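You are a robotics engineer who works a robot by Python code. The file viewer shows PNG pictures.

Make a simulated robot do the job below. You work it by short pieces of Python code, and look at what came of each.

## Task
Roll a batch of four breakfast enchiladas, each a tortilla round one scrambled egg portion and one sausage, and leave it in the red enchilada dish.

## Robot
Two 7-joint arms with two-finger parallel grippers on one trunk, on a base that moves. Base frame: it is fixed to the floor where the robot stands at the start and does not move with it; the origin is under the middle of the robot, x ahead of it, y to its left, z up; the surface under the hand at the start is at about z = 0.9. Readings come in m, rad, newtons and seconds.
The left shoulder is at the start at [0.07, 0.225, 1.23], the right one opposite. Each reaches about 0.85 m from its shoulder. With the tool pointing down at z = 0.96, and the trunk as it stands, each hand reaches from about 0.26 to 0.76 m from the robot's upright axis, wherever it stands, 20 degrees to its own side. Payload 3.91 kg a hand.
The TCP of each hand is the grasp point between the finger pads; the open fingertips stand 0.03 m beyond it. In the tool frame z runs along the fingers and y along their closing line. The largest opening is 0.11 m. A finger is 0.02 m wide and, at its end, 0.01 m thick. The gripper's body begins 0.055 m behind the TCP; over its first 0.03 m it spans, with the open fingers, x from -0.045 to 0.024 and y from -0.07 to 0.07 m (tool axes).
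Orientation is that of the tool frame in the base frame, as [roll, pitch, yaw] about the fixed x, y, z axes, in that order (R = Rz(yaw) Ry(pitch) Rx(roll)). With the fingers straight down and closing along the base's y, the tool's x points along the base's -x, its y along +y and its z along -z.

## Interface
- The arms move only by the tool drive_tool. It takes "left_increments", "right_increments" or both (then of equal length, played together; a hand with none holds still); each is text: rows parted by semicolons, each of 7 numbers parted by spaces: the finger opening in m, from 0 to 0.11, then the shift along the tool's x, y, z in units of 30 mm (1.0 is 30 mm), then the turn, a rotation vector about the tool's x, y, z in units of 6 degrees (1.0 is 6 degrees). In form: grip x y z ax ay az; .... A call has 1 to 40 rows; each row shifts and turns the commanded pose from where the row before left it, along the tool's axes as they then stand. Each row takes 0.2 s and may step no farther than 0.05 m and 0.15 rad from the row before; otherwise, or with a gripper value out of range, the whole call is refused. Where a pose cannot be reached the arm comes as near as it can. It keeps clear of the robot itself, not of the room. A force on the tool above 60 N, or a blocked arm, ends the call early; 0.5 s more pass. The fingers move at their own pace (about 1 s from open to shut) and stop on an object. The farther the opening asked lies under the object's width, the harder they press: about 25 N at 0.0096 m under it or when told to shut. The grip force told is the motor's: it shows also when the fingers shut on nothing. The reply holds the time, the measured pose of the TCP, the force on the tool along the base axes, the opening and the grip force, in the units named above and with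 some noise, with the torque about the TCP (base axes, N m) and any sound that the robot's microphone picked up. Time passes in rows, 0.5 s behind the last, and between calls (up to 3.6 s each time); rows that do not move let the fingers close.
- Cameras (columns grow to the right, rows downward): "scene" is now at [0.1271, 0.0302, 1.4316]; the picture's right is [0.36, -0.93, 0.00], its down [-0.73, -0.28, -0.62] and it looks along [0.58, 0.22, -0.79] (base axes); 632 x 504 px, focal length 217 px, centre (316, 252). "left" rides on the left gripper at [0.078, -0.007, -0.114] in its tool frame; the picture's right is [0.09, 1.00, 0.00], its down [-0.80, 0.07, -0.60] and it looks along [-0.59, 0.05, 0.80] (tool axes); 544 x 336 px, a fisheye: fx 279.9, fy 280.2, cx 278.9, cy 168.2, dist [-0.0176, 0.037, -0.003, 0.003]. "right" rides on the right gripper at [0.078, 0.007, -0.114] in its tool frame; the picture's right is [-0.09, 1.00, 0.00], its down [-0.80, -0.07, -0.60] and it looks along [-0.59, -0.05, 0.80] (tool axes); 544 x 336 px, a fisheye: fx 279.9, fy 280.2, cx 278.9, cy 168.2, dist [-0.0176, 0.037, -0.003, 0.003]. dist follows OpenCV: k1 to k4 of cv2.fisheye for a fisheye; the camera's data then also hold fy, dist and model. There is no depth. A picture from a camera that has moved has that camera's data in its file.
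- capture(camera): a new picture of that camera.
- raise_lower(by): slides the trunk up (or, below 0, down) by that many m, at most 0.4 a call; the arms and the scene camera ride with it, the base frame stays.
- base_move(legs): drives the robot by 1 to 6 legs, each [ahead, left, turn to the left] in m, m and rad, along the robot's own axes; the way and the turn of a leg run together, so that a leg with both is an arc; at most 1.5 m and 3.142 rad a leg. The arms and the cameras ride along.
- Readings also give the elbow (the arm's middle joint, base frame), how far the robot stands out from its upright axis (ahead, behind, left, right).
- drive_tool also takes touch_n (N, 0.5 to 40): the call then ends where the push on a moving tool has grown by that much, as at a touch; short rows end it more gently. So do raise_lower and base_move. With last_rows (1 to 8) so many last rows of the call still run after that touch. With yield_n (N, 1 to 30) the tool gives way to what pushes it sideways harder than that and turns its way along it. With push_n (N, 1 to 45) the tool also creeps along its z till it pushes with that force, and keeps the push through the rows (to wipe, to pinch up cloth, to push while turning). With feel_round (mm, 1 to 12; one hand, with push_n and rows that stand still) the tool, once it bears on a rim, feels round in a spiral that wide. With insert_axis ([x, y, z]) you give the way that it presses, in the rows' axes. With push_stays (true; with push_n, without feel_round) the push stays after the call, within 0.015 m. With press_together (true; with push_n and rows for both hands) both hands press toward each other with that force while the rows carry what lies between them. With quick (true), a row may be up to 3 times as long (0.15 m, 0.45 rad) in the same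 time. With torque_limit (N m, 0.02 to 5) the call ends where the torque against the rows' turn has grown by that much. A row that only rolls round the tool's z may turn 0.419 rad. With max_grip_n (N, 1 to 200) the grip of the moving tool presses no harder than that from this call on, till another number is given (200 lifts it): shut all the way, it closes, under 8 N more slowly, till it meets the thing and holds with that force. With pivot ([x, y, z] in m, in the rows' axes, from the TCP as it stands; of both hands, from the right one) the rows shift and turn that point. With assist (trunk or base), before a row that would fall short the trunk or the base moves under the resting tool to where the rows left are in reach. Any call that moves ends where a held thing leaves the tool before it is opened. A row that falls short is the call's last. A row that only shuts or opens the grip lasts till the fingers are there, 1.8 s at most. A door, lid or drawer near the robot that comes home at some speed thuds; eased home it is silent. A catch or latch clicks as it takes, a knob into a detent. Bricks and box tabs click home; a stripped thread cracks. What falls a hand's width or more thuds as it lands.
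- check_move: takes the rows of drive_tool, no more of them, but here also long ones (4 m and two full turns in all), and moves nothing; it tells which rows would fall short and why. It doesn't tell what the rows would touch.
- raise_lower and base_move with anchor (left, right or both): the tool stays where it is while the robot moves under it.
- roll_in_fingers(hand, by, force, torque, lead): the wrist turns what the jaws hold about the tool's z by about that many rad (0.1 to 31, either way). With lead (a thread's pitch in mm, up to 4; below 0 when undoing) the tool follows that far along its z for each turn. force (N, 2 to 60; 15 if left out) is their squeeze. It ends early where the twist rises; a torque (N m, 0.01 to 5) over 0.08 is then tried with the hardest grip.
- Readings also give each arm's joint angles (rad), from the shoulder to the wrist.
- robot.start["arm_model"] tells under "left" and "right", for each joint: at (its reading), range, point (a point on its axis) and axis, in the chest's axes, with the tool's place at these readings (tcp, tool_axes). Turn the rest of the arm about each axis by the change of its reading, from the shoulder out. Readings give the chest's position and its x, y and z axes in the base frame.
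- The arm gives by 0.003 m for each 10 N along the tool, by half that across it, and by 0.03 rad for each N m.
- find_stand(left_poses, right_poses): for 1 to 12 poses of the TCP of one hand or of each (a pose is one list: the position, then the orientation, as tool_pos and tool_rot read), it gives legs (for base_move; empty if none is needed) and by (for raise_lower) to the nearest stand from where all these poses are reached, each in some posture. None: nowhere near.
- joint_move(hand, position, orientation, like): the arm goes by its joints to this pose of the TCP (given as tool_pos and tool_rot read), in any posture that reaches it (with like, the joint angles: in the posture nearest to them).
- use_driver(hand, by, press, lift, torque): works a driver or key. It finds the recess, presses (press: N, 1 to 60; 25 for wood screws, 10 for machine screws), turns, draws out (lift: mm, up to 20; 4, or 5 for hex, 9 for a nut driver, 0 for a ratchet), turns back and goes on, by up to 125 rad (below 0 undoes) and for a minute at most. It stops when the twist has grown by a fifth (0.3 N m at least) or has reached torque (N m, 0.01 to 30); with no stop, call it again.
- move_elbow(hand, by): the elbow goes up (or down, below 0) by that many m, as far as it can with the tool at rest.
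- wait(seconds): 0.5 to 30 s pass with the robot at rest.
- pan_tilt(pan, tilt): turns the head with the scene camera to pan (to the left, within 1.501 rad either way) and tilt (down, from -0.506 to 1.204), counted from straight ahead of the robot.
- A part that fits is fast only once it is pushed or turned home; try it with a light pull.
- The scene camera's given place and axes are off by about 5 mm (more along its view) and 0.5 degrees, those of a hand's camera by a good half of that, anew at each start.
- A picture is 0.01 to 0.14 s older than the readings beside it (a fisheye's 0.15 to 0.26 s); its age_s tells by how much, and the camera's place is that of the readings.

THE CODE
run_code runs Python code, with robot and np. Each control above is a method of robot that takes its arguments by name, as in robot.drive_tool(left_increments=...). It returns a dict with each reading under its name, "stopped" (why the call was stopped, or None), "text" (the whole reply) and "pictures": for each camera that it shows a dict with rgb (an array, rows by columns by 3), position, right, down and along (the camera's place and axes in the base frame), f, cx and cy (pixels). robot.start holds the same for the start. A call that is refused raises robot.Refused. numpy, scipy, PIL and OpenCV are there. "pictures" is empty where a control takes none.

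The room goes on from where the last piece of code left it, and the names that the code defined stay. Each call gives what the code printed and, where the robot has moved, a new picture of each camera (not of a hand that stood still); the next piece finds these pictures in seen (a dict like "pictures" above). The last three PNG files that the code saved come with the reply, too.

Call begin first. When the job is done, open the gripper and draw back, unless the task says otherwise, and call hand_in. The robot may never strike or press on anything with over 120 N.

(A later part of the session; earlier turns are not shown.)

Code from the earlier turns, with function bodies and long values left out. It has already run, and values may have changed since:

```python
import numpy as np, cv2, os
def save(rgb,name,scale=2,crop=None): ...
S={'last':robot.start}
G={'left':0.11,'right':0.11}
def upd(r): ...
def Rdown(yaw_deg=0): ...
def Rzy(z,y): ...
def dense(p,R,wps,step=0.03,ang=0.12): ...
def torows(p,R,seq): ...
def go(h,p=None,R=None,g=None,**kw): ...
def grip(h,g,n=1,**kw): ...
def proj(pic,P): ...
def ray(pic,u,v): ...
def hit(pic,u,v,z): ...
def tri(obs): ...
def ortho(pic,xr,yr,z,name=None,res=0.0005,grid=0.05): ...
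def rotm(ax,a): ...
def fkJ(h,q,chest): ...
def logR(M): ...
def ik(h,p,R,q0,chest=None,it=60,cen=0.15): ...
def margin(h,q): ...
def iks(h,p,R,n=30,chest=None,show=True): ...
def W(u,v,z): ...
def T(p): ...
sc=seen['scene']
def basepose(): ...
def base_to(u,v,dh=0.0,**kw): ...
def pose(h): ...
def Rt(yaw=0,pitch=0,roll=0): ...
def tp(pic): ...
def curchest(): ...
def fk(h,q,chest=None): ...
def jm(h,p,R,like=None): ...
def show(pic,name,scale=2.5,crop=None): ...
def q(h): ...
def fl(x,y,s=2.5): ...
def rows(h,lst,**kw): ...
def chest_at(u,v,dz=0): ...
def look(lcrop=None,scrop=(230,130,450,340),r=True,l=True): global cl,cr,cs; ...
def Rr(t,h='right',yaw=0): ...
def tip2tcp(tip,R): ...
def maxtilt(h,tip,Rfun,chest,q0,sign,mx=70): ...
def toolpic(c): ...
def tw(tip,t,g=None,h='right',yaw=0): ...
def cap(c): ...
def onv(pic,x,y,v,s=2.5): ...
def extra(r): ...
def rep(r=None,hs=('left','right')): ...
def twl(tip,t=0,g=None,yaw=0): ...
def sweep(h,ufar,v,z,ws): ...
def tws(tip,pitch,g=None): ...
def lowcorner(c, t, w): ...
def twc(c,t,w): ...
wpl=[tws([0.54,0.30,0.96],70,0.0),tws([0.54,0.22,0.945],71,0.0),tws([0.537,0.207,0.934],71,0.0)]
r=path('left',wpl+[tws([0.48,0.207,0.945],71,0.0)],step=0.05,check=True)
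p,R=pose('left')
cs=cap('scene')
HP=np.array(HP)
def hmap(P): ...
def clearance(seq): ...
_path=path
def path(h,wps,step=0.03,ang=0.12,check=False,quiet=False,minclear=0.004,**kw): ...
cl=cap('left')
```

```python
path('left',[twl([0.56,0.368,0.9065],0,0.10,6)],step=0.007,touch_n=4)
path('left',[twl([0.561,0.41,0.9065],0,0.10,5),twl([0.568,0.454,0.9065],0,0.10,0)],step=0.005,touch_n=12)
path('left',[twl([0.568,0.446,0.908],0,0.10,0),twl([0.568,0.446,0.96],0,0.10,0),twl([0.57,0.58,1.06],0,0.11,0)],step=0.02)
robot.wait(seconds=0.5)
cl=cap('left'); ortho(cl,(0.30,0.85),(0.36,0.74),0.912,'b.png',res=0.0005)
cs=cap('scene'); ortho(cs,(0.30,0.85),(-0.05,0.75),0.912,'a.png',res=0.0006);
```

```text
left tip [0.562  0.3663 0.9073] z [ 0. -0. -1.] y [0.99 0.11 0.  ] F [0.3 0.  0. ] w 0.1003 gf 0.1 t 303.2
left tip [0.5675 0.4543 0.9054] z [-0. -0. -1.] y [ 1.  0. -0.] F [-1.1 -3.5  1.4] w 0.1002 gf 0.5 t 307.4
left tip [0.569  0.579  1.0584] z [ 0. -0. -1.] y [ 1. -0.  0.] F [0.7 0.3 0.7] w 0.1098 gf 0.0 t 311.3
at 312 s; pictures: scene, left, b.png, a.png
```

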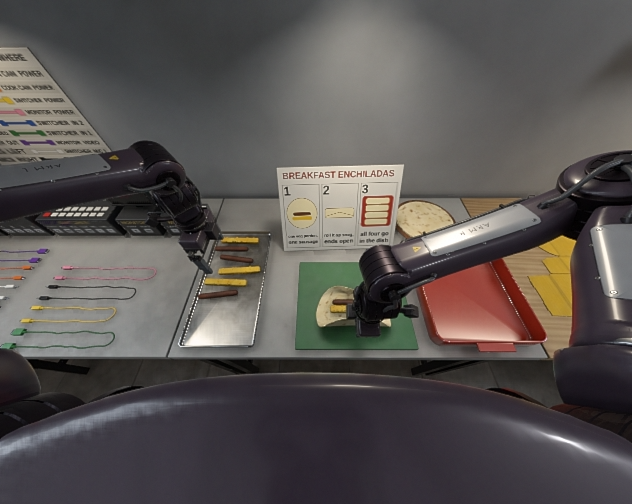

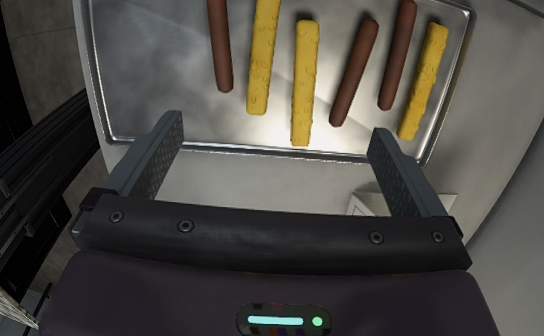

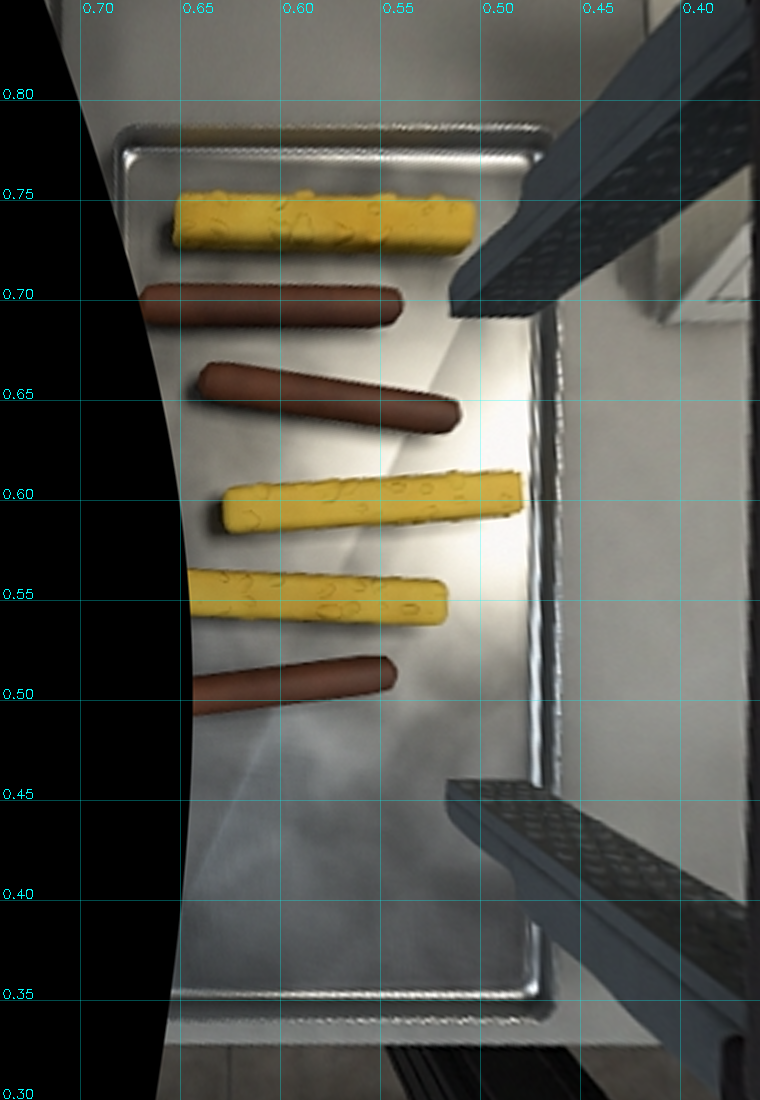

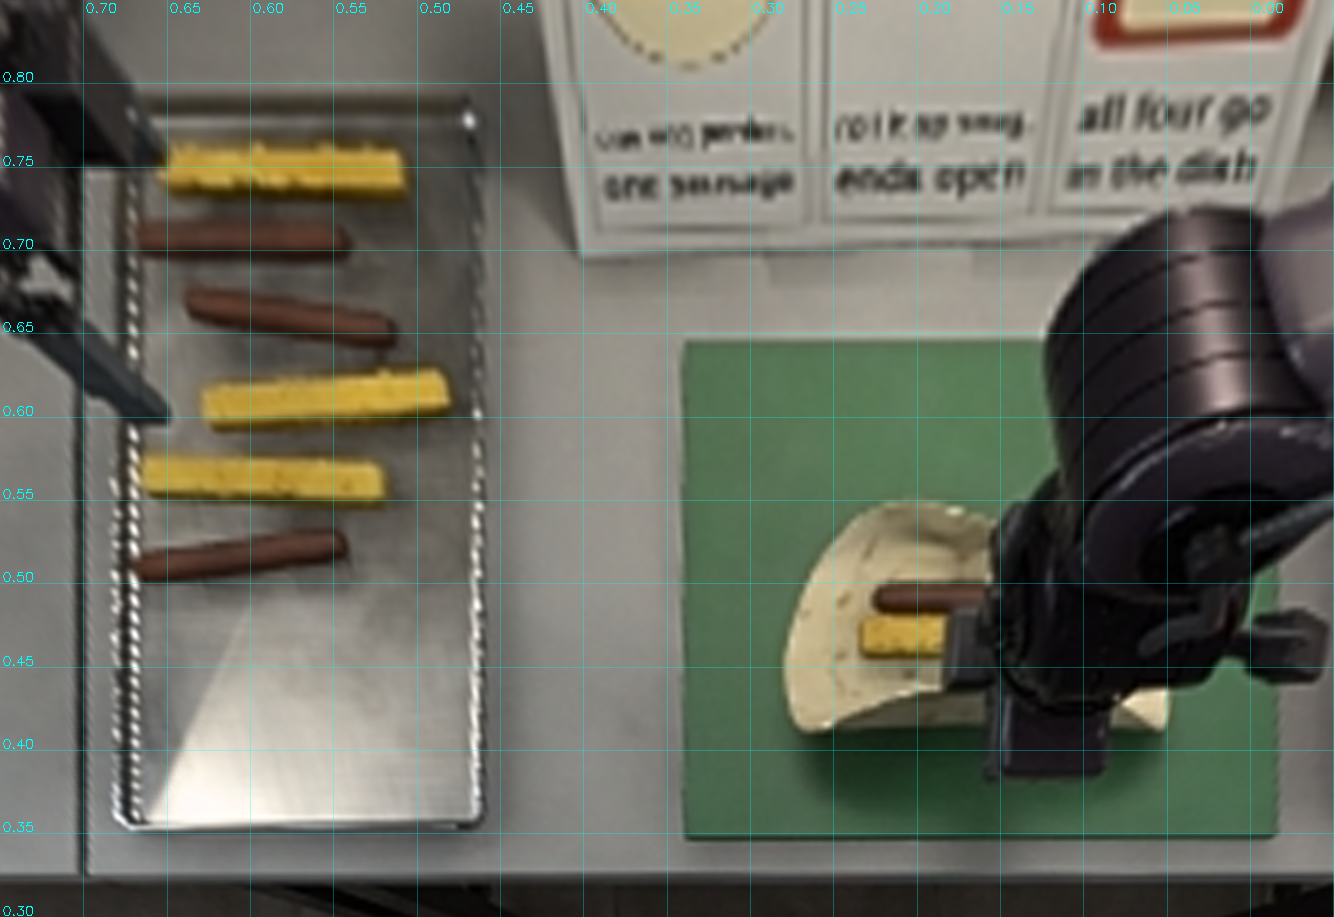

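```python
def tws(tip,pitch,g=None): R=Rt(90,-pitch); return (tip2tcp(tip,R),R,g)
G['left']=0.0
path('left',[([0.55,0.50,1.09],Rt(-180,0),0.0),([0.55,0.45,1.09],Rt(-270,0),0.0)],ang=0.14,max_grip_n=10)
print(q('left'))
wpl=[tws([0.56,0.33,1.0],45,0.0),tws([0.56,0.24,0.96],60,0.0)]
r=path('left',wpl+[tws([0.56,0.205,0.925],60,0.0),tws([0.48,0.207,0.945],70,0.0)],step=0.05,ang=0.2,check=True)
if 'every row' in r['text']:
    path('left',wpl,step=0.02)
    robot.wait(seconds=0.5)
    cl=cap('left'); save(cl['rgb'],'a.png',2.5); cr=cap('right'); show(cr,'b.png',2.5)
```

```text
left tip [0.5495 0.4506 1.0614] z [-0.  0. -1.] y [-1.    0.01  0.  ] F [-0.4 -0.3  0.2] w 0.0181 gf 0.1 t 317.1
[ 1.988  0.611 -2.208  1.85  -1.11   0.218 -1.965]
every row is in reach
left tip [0.5604 0.2408 0.9592] z [-0.   -0.87 -0.5 ] y [-1.  0.  0.] F [-0.3 -0.  -0.4] w 0.0 gf 11.6 t 321.1
at 322 s; pictures: scene, left, a.png, b.png
```

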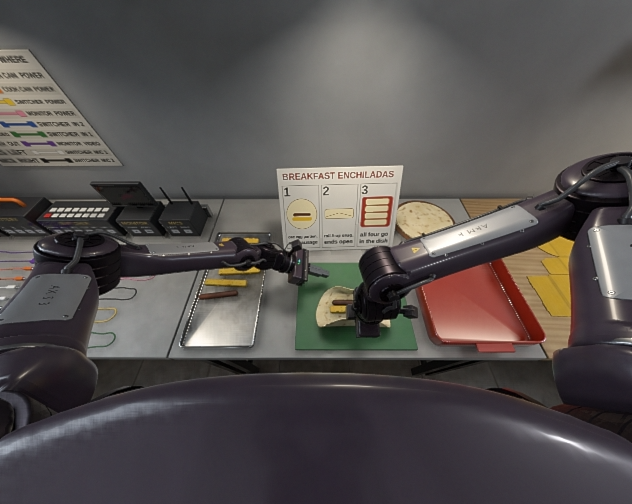

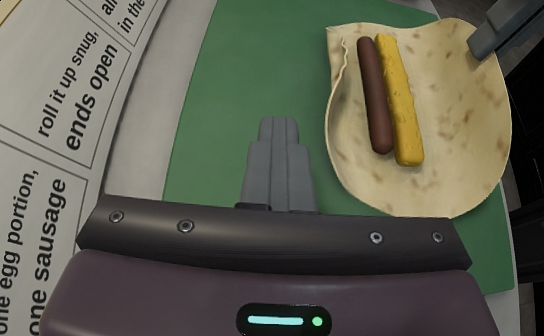

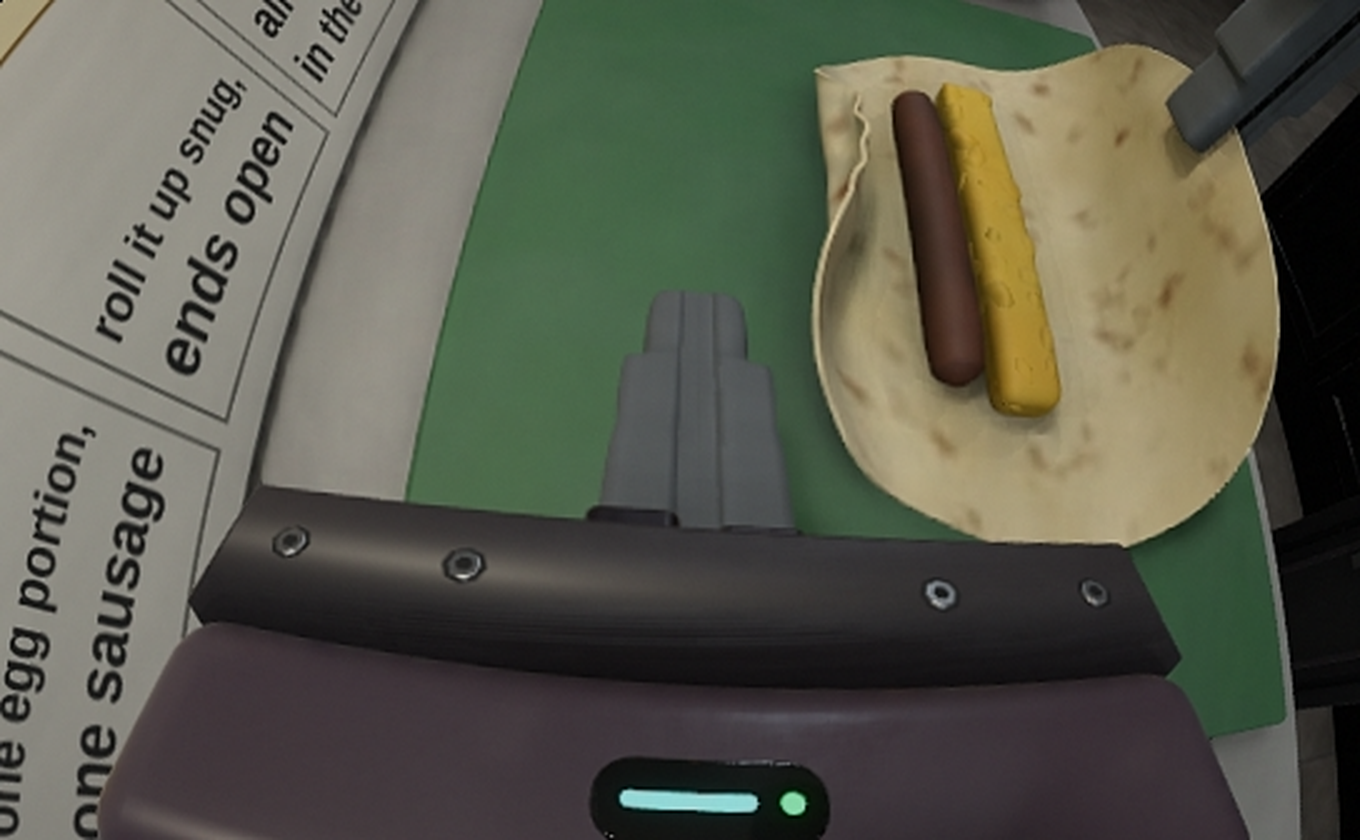

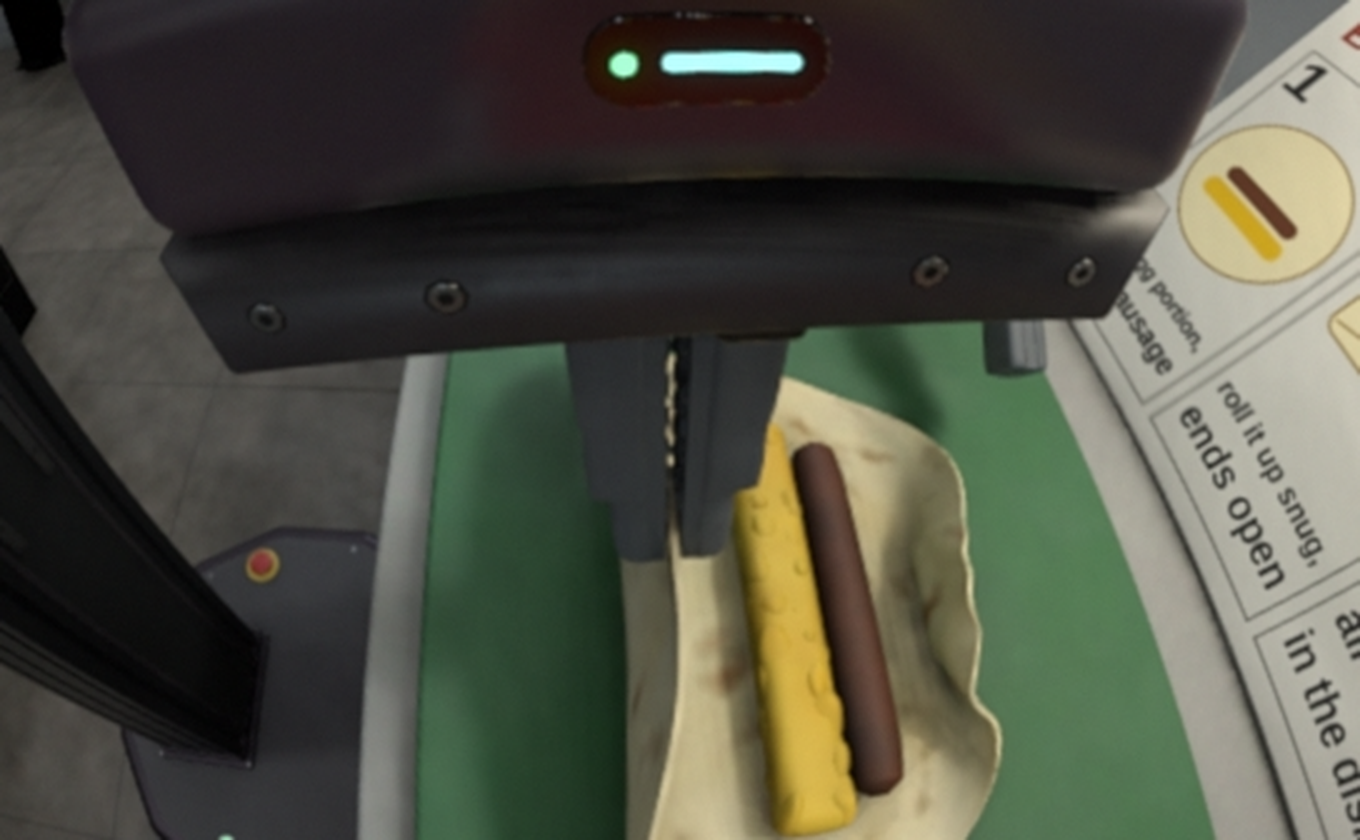

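```python
def two():
    global cl,cr
    cl=cap('left'); save(cl['rgb'],'a.png',4,(140,0,460,220)); cr=cap('right'); show(cr,'b.png',4,(130,110,420,336))
path('left',[tws([0.556,0.203,0.927],60)],step=0.012)
path('left',[tws([0.53,0.203,0.929],61),tws([0.512,0.203,0.938],64),tws([0.497,0.203,0.946],67),tws([0.481,0.203,0.946],68)],step=0.005)
two()
```

```text
left tip [0.5567 0.2013 0.9265] z [ 0.   -0.87 -0.5 ] y [-1.  0. -0.] F [-0.3  0.2  0.8] w 0.0 gf 11.0 t 323.0
left tip [0.4807 0.2024 0.9461] z [ 0.   -0.93 -0.38] y [-1. -0.  0.] F [ 0.8  0.1 -1. ] w 0.0 gf 11.4 t 327.2
at 327 s; pictures: scene, left, a.png, b.png
```

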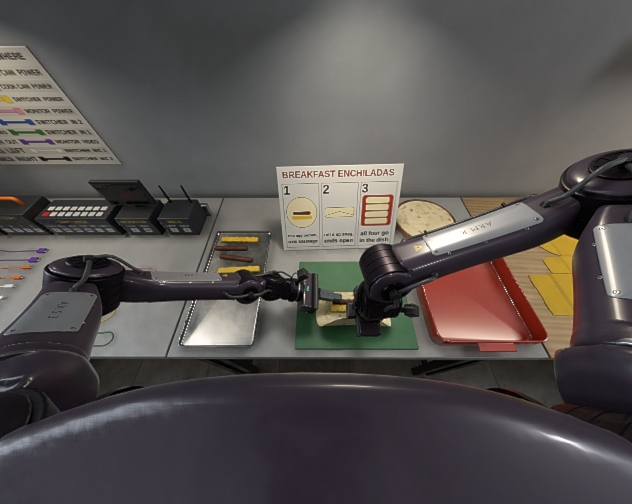

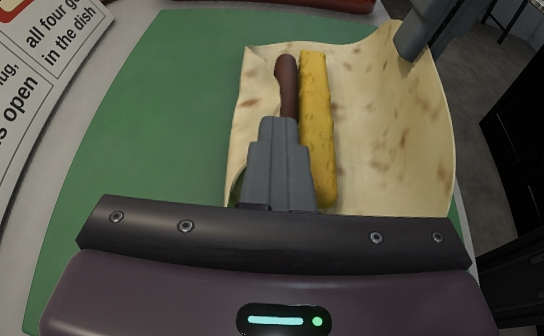

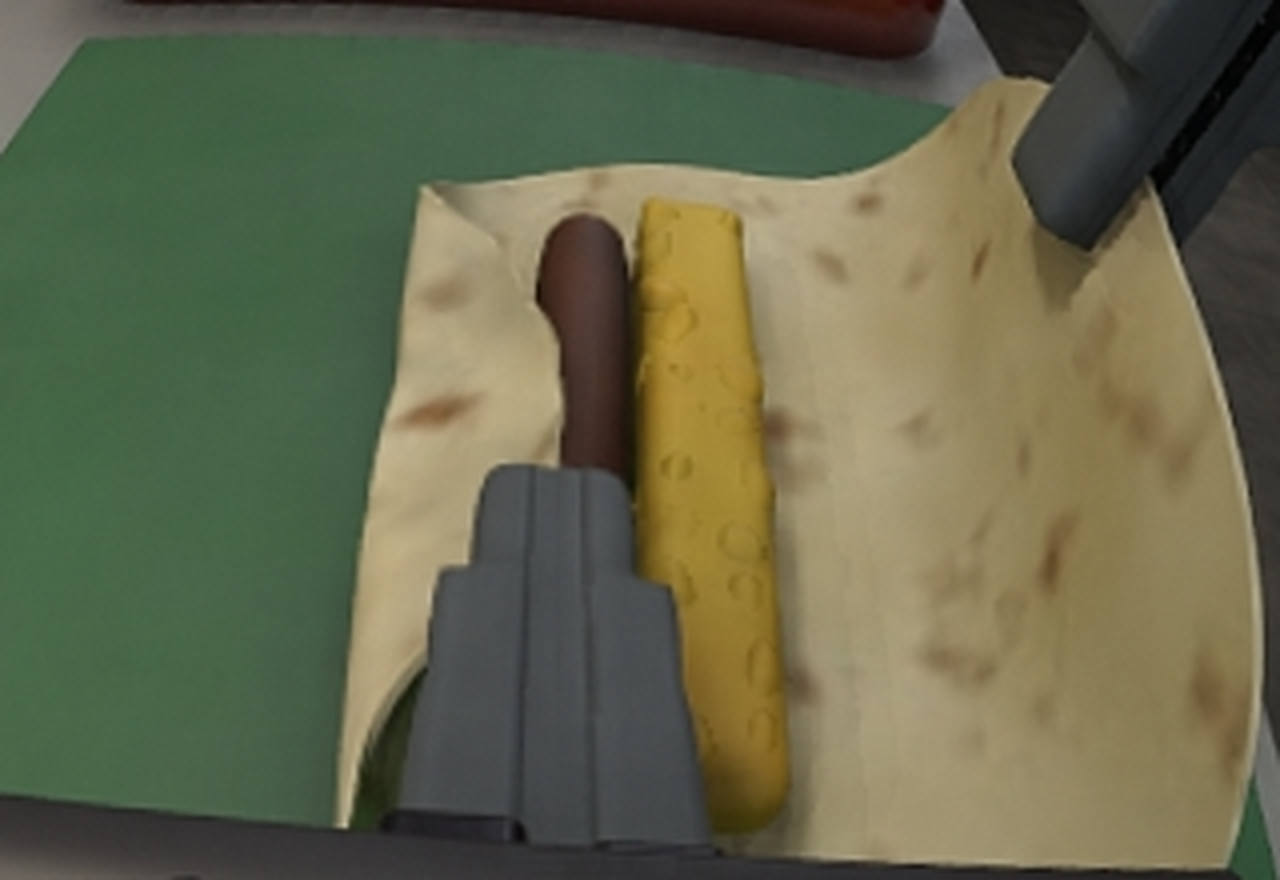

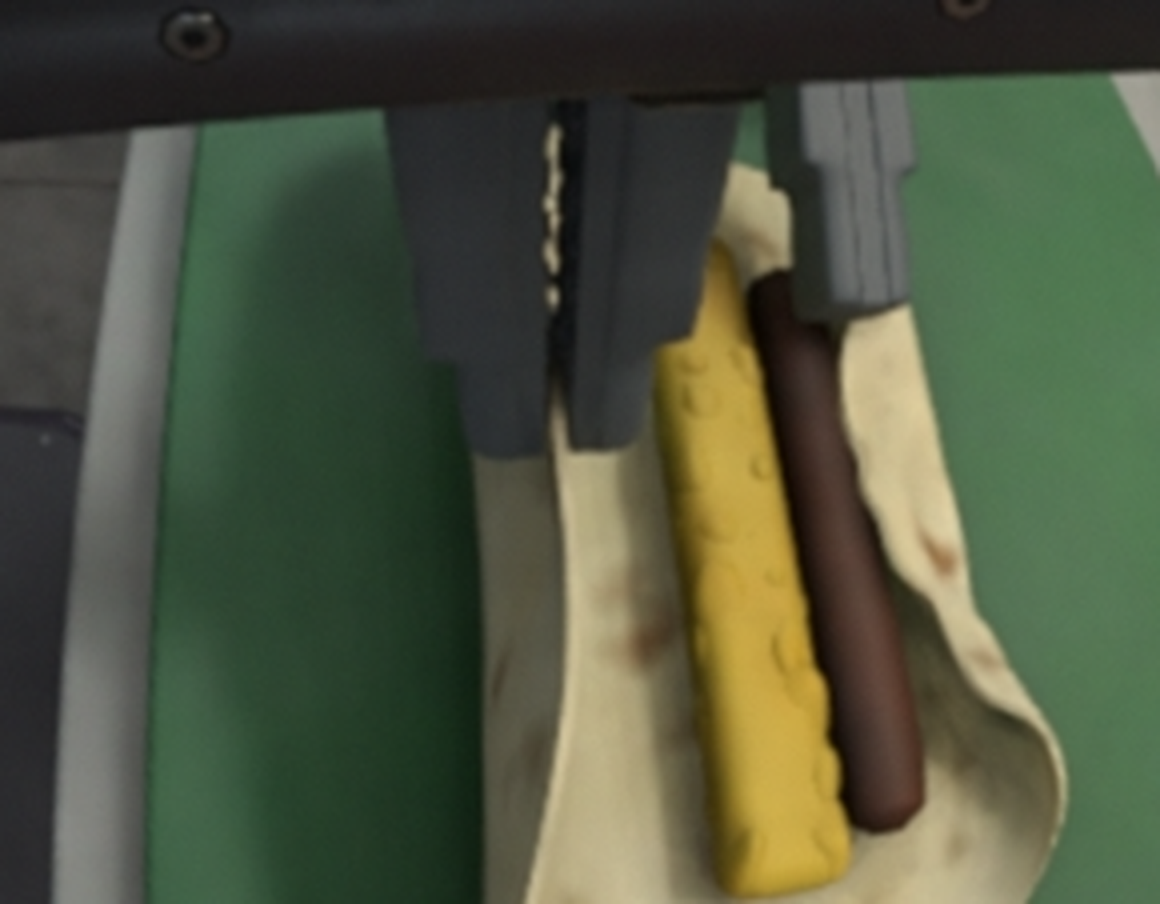

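```python
path('left',[tws([0.49,0.203,0.962],66),tws([0.535,0.192,0.955],62),tws([0.54,0.188,0.928],61)],step=0.012)
path('left',[tws([0.504,0.188,0.928],61),tws([0.501,0.188,0.937],63),tws([0.494,0.188,0.9425],65),tws([0.479,0.188,0.9432],67)],step=0.004)
two()
```

```text
left tip [0.5384 0.1889 0.9275] z [ 0.   -0.88 -0.48] y [-1.  0. -0.] F [-0.5  0.3 -0.4] w 0.0 gf 11.8 t 329.7
left tip [0.4798 0.1875 0.9443] z [ 0.   -0.92 -0.39] y [-1.   -0.01  0.  ] F [-0.3  0.4 -0.7] w 0.0 gf 11.3 t 334.0
at 334 s; pictures: scene, left, a.png, b.png
```

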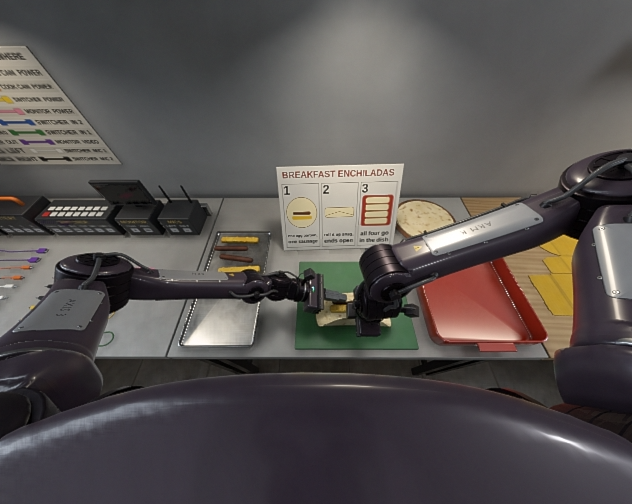

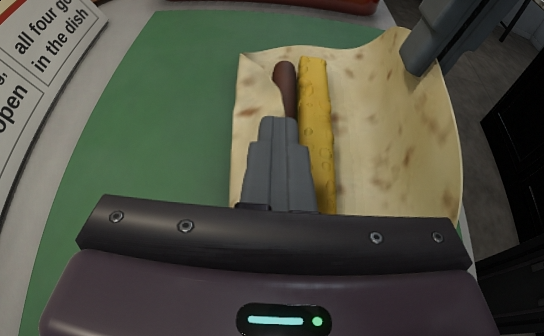

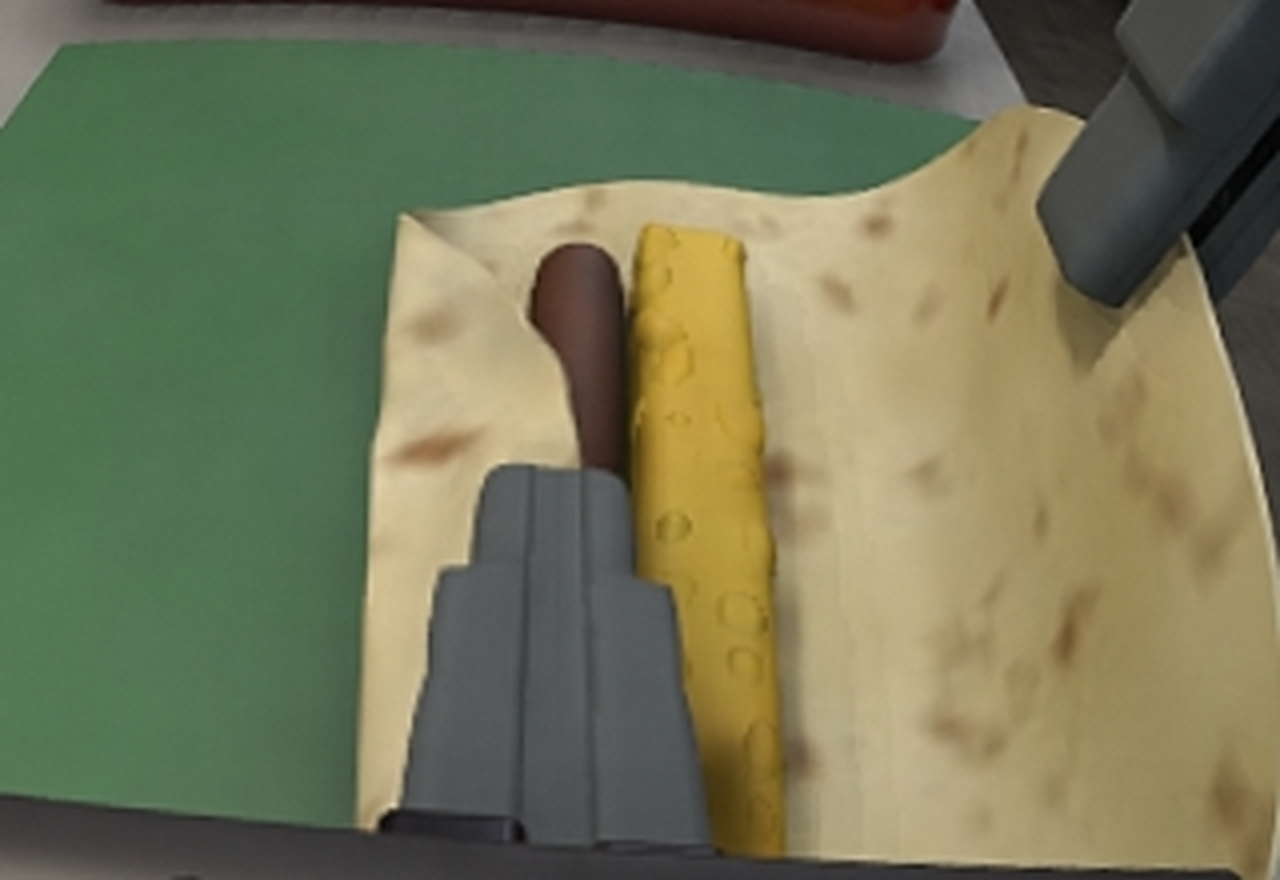

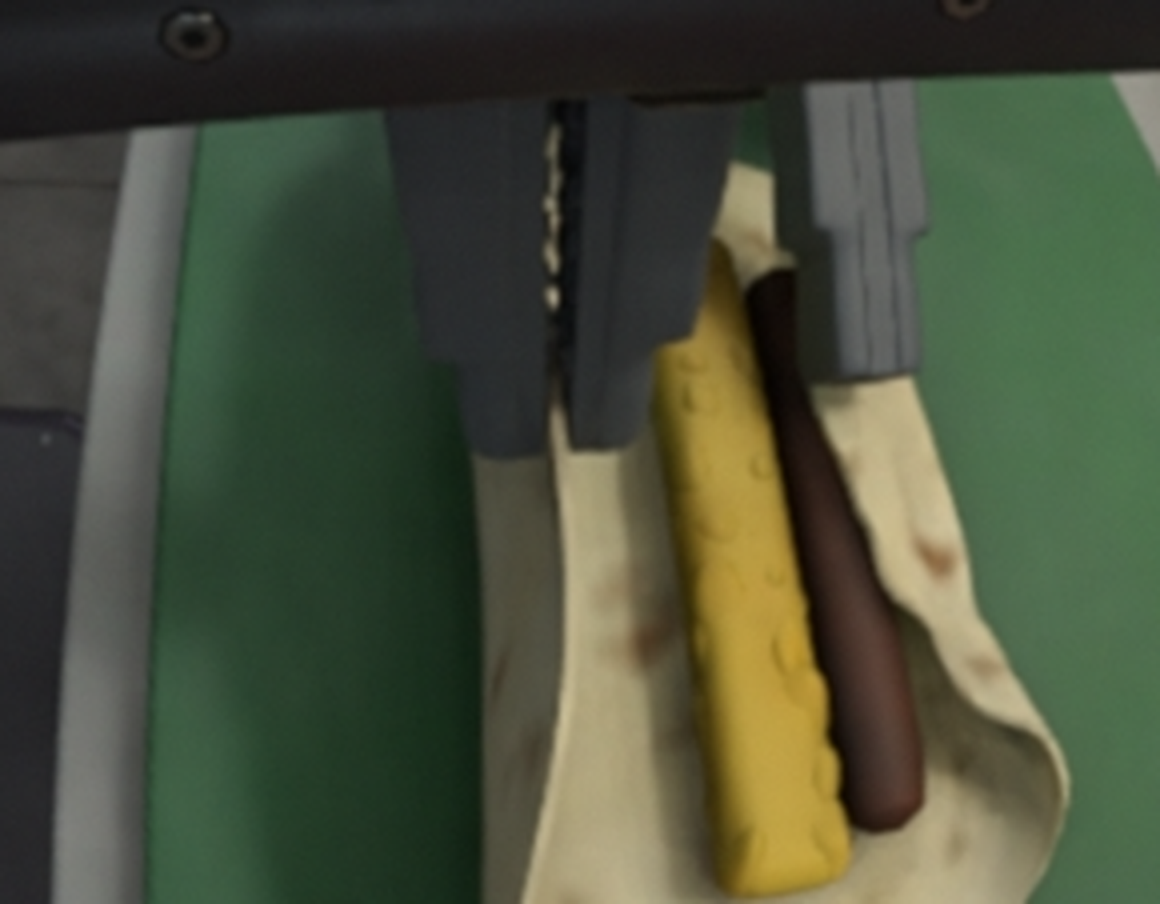

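```python
path('left',[tws([0.484,0.188,0.9443],67),tws([0.484,0.188,0.936],67)],step=0.001,touch_n=1.8)
r=upd(robot.wait(seconds=0.5)); rep(r,('left',))
two()
```

```text
left tip [0.4859 0.1879 0.9436] z [-0.   -0.92 -0.39] y [-1.  0. -0.] F [-0.5  0.2  1.1] w 0.0 gf 11.8 t 336.6
   >> stopped in row 9 (left hand): the force on the tool changed by as much as was asked; the commanded pose now lies on the row's line, as far along as the tool got
left tip [0.4859 0.1879 0.9436] z [-0.   -0.92 -0.39] y [-1.  0. -0.] F [ 0.2 -0.1  0.5] w 0.0 gf 11.1 t 337.1
at 337 s; pictures: scene, left, a.png, b.png
```

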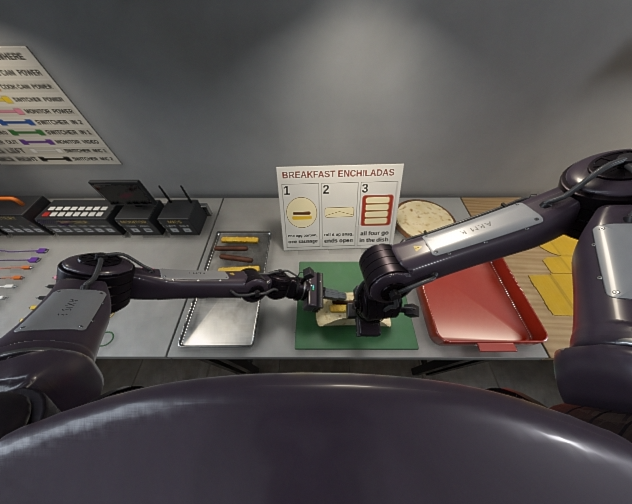

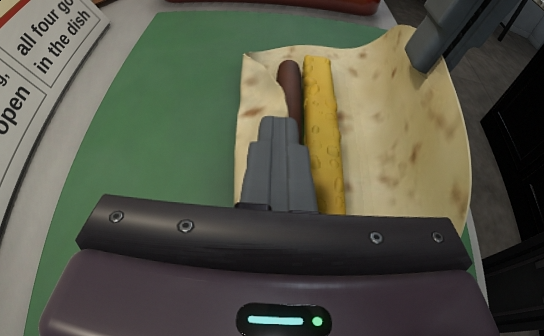

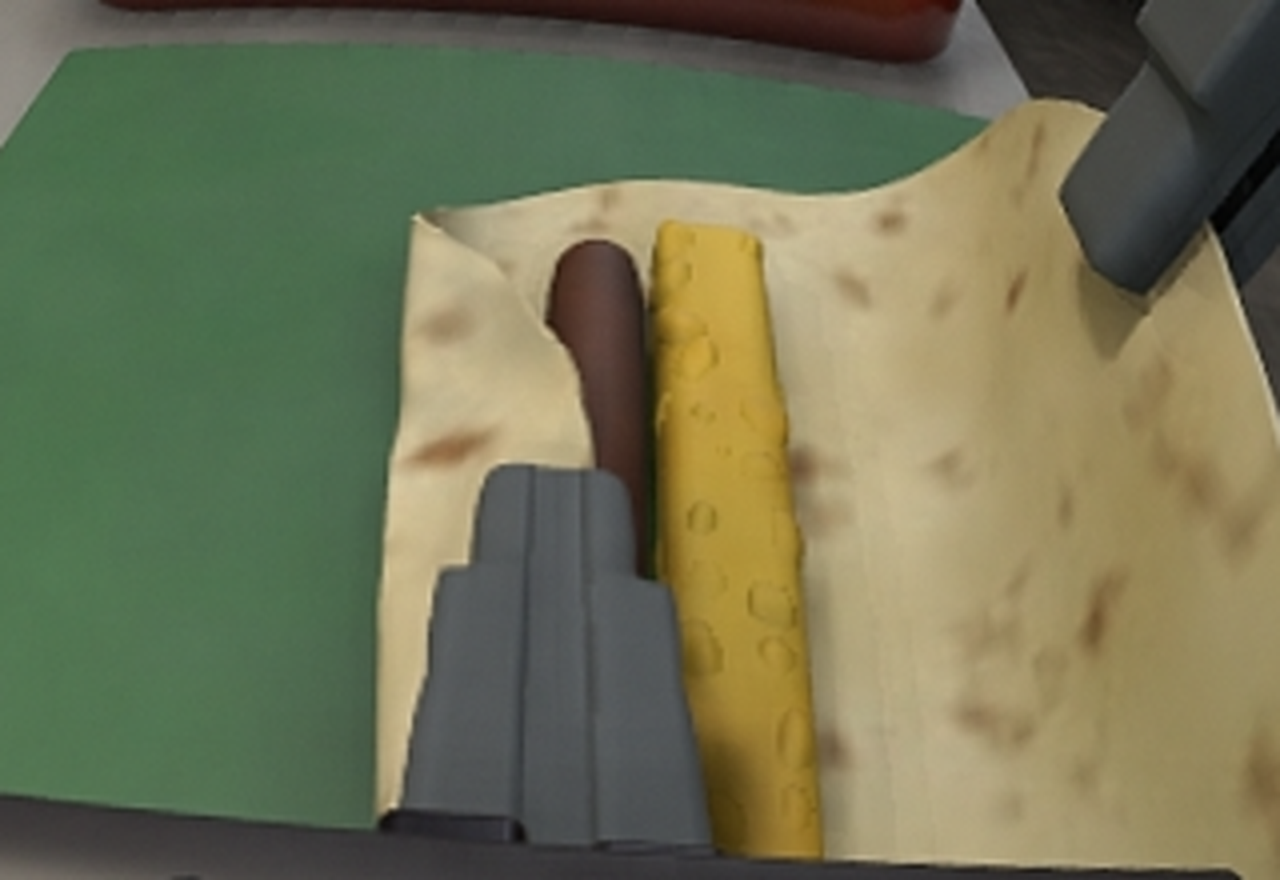

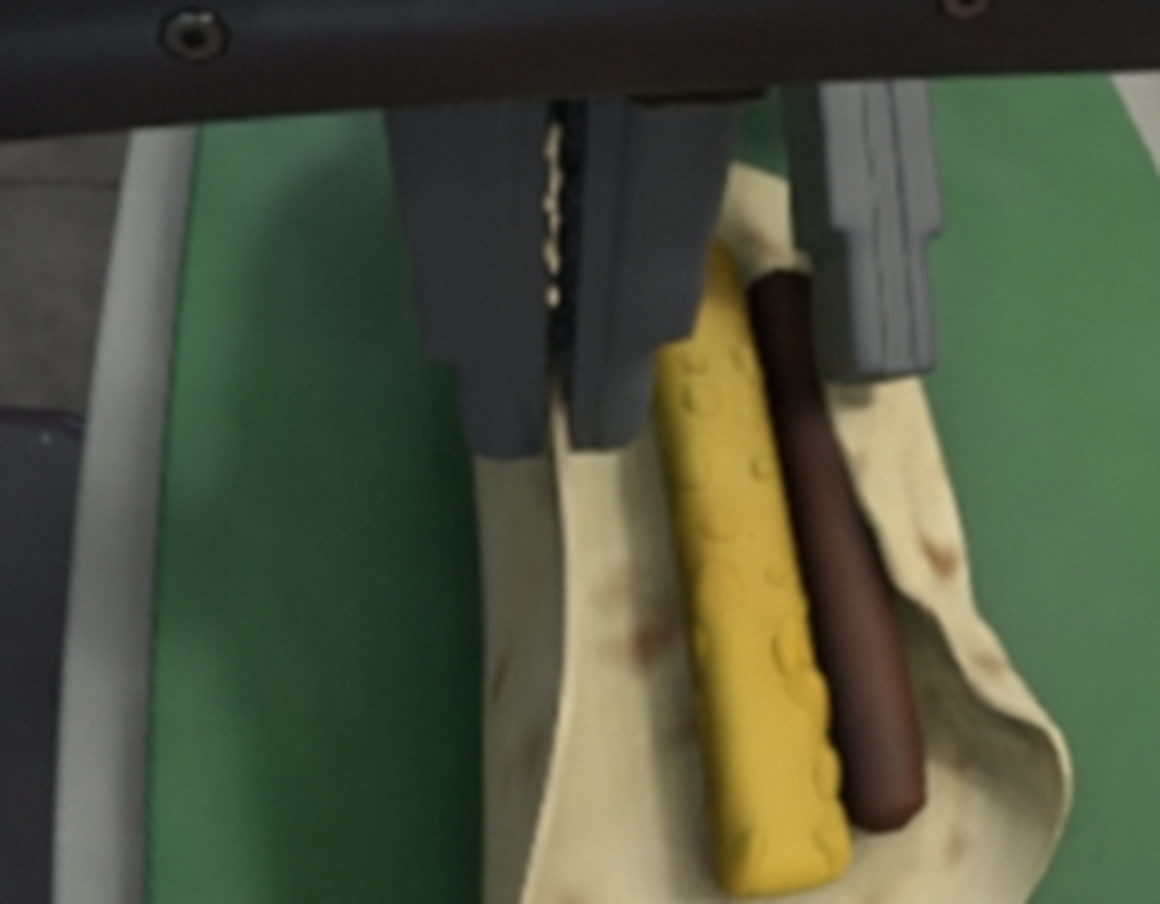

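```python
path('left',[tws([0.485,0.198,0.944],68)],step=0.004)
wpr=[tw([0.44,0.163,1.0],8),tw([0.478,0.163,0.993],22),tw([0.502,0.163,0.975],30)]
r=path('right',wpr+[tw([0.54,0.163,0.945],38)],step=0.03,check=True)
path('right',wpr,step=0.007,ang=0.08)
def two():
    global cl,cr
    cl=cap('left'); save(cl['rgb'],'a.png',3,(90,0,490,230)); cr=cap('right'); show(cr,'b.png',3.5,(130,110,480,336))
two()
```

```text
left tip [0.484  0.1986 0.9431] z [-0.   -0.93 -0.37] y [-1.  0. -0.] F [ 0.3 -0.9  1.3] w 0.0 gf 11.7 t 337.9
LOW CLEARANCE -0.015 at [0.733 0.213 1.111]
right hand would fall short: row 10 (row 10: joint 3, 5 at its end (1 is at the shoulder); short by 0.009 m and 0.017 rad; the last pose is in reach with the trunk moved by 0.05 m; with assist the robot looks for a place from which the rows are in reach)
right tip [0.5035 0.1639 0.9754] z [-0.5  -0.   -0.87] y [-0.87 -0.01  0.5 ] F [-0.6  0.6  0.9] w 0.0022 gf 14.8 t 342.7
at 343 s; pictures: scene, right, left, a.png, b.png
```

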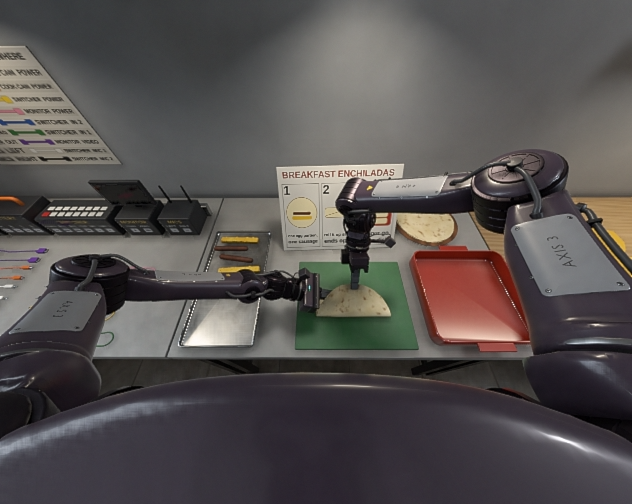

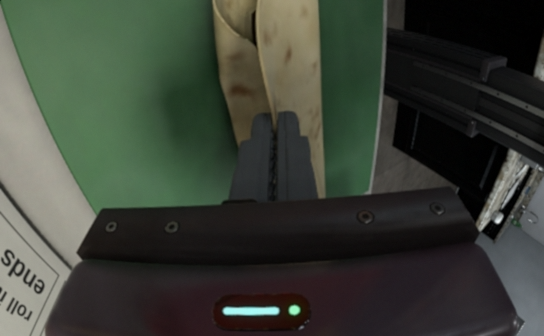

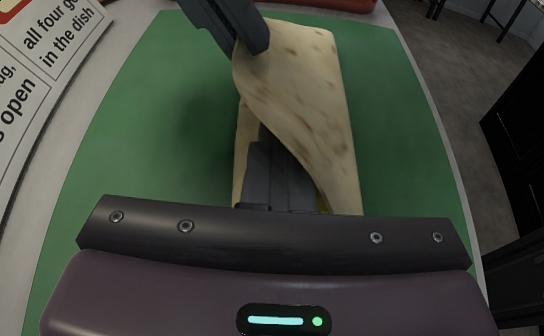

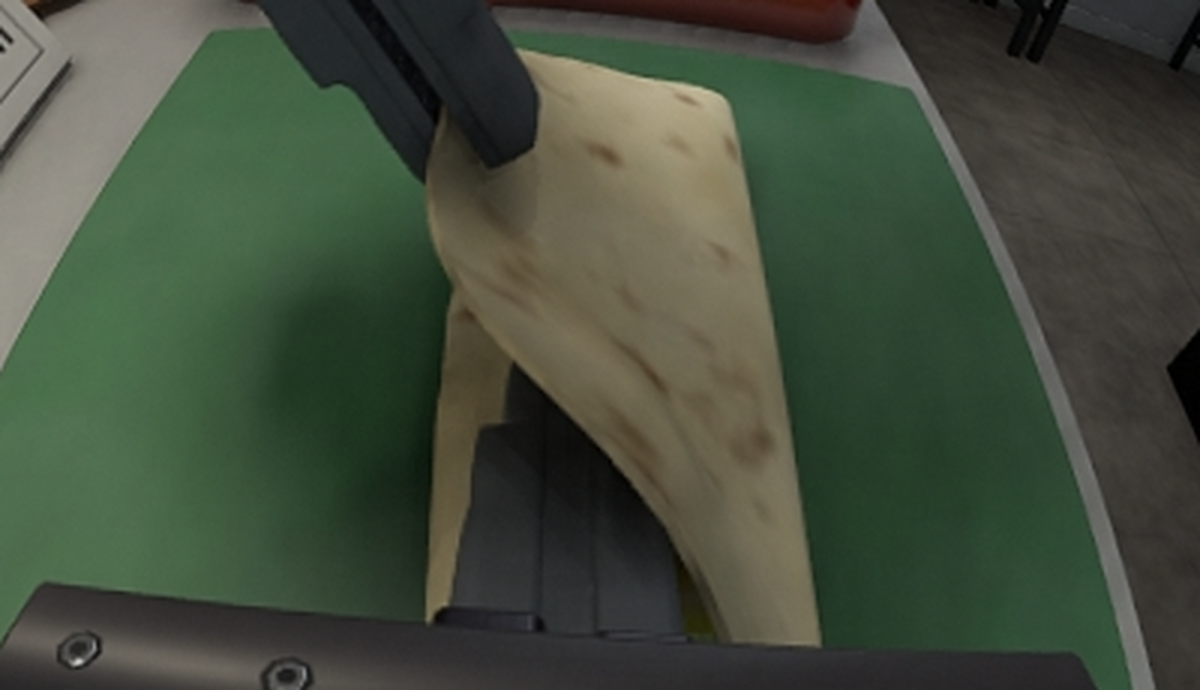

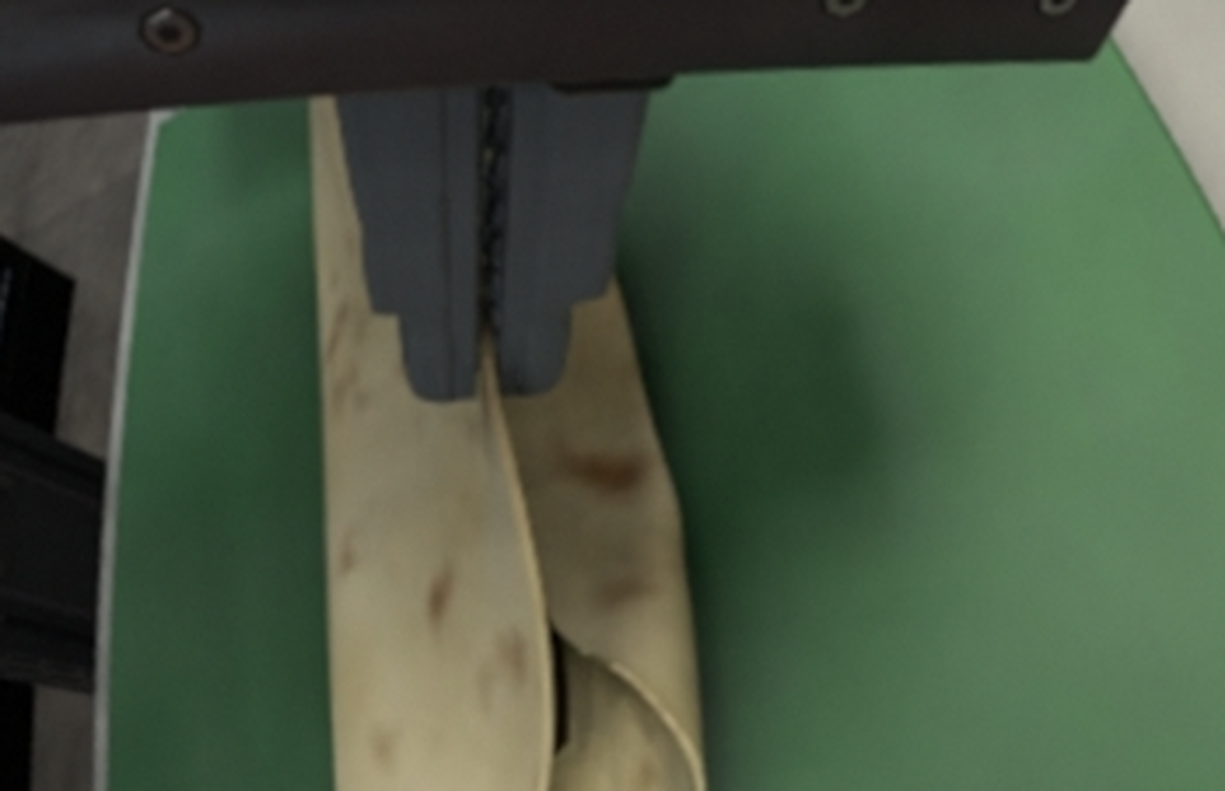

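```python
print(tri([(tp(sc),289.5,136),(tp(seen['scene']),403,164)]))
path('right',[tw([0.522,0.163,0.957],30)],step=0.005,ang=0.08)
two()
cs=cap('scene'); show(cs,'c.png',8,(290,260,420,345))
```

```text
(array([0.8418877 , 0.00449698, 1.17381706]), [array([ 0.7, -1.7]), array([-1.1,  1.5])])
right tip [0.5208 0.1631 0.9584] z [-0.5  -0.   -0.86] y [-0.86 -0.    0.5 ] F [-1.3  1.2 -0.7] w 0.0022 gf 7.7 t 344.9
at 345 s; pictures: scene, right, a.png, b.png, c.png
```

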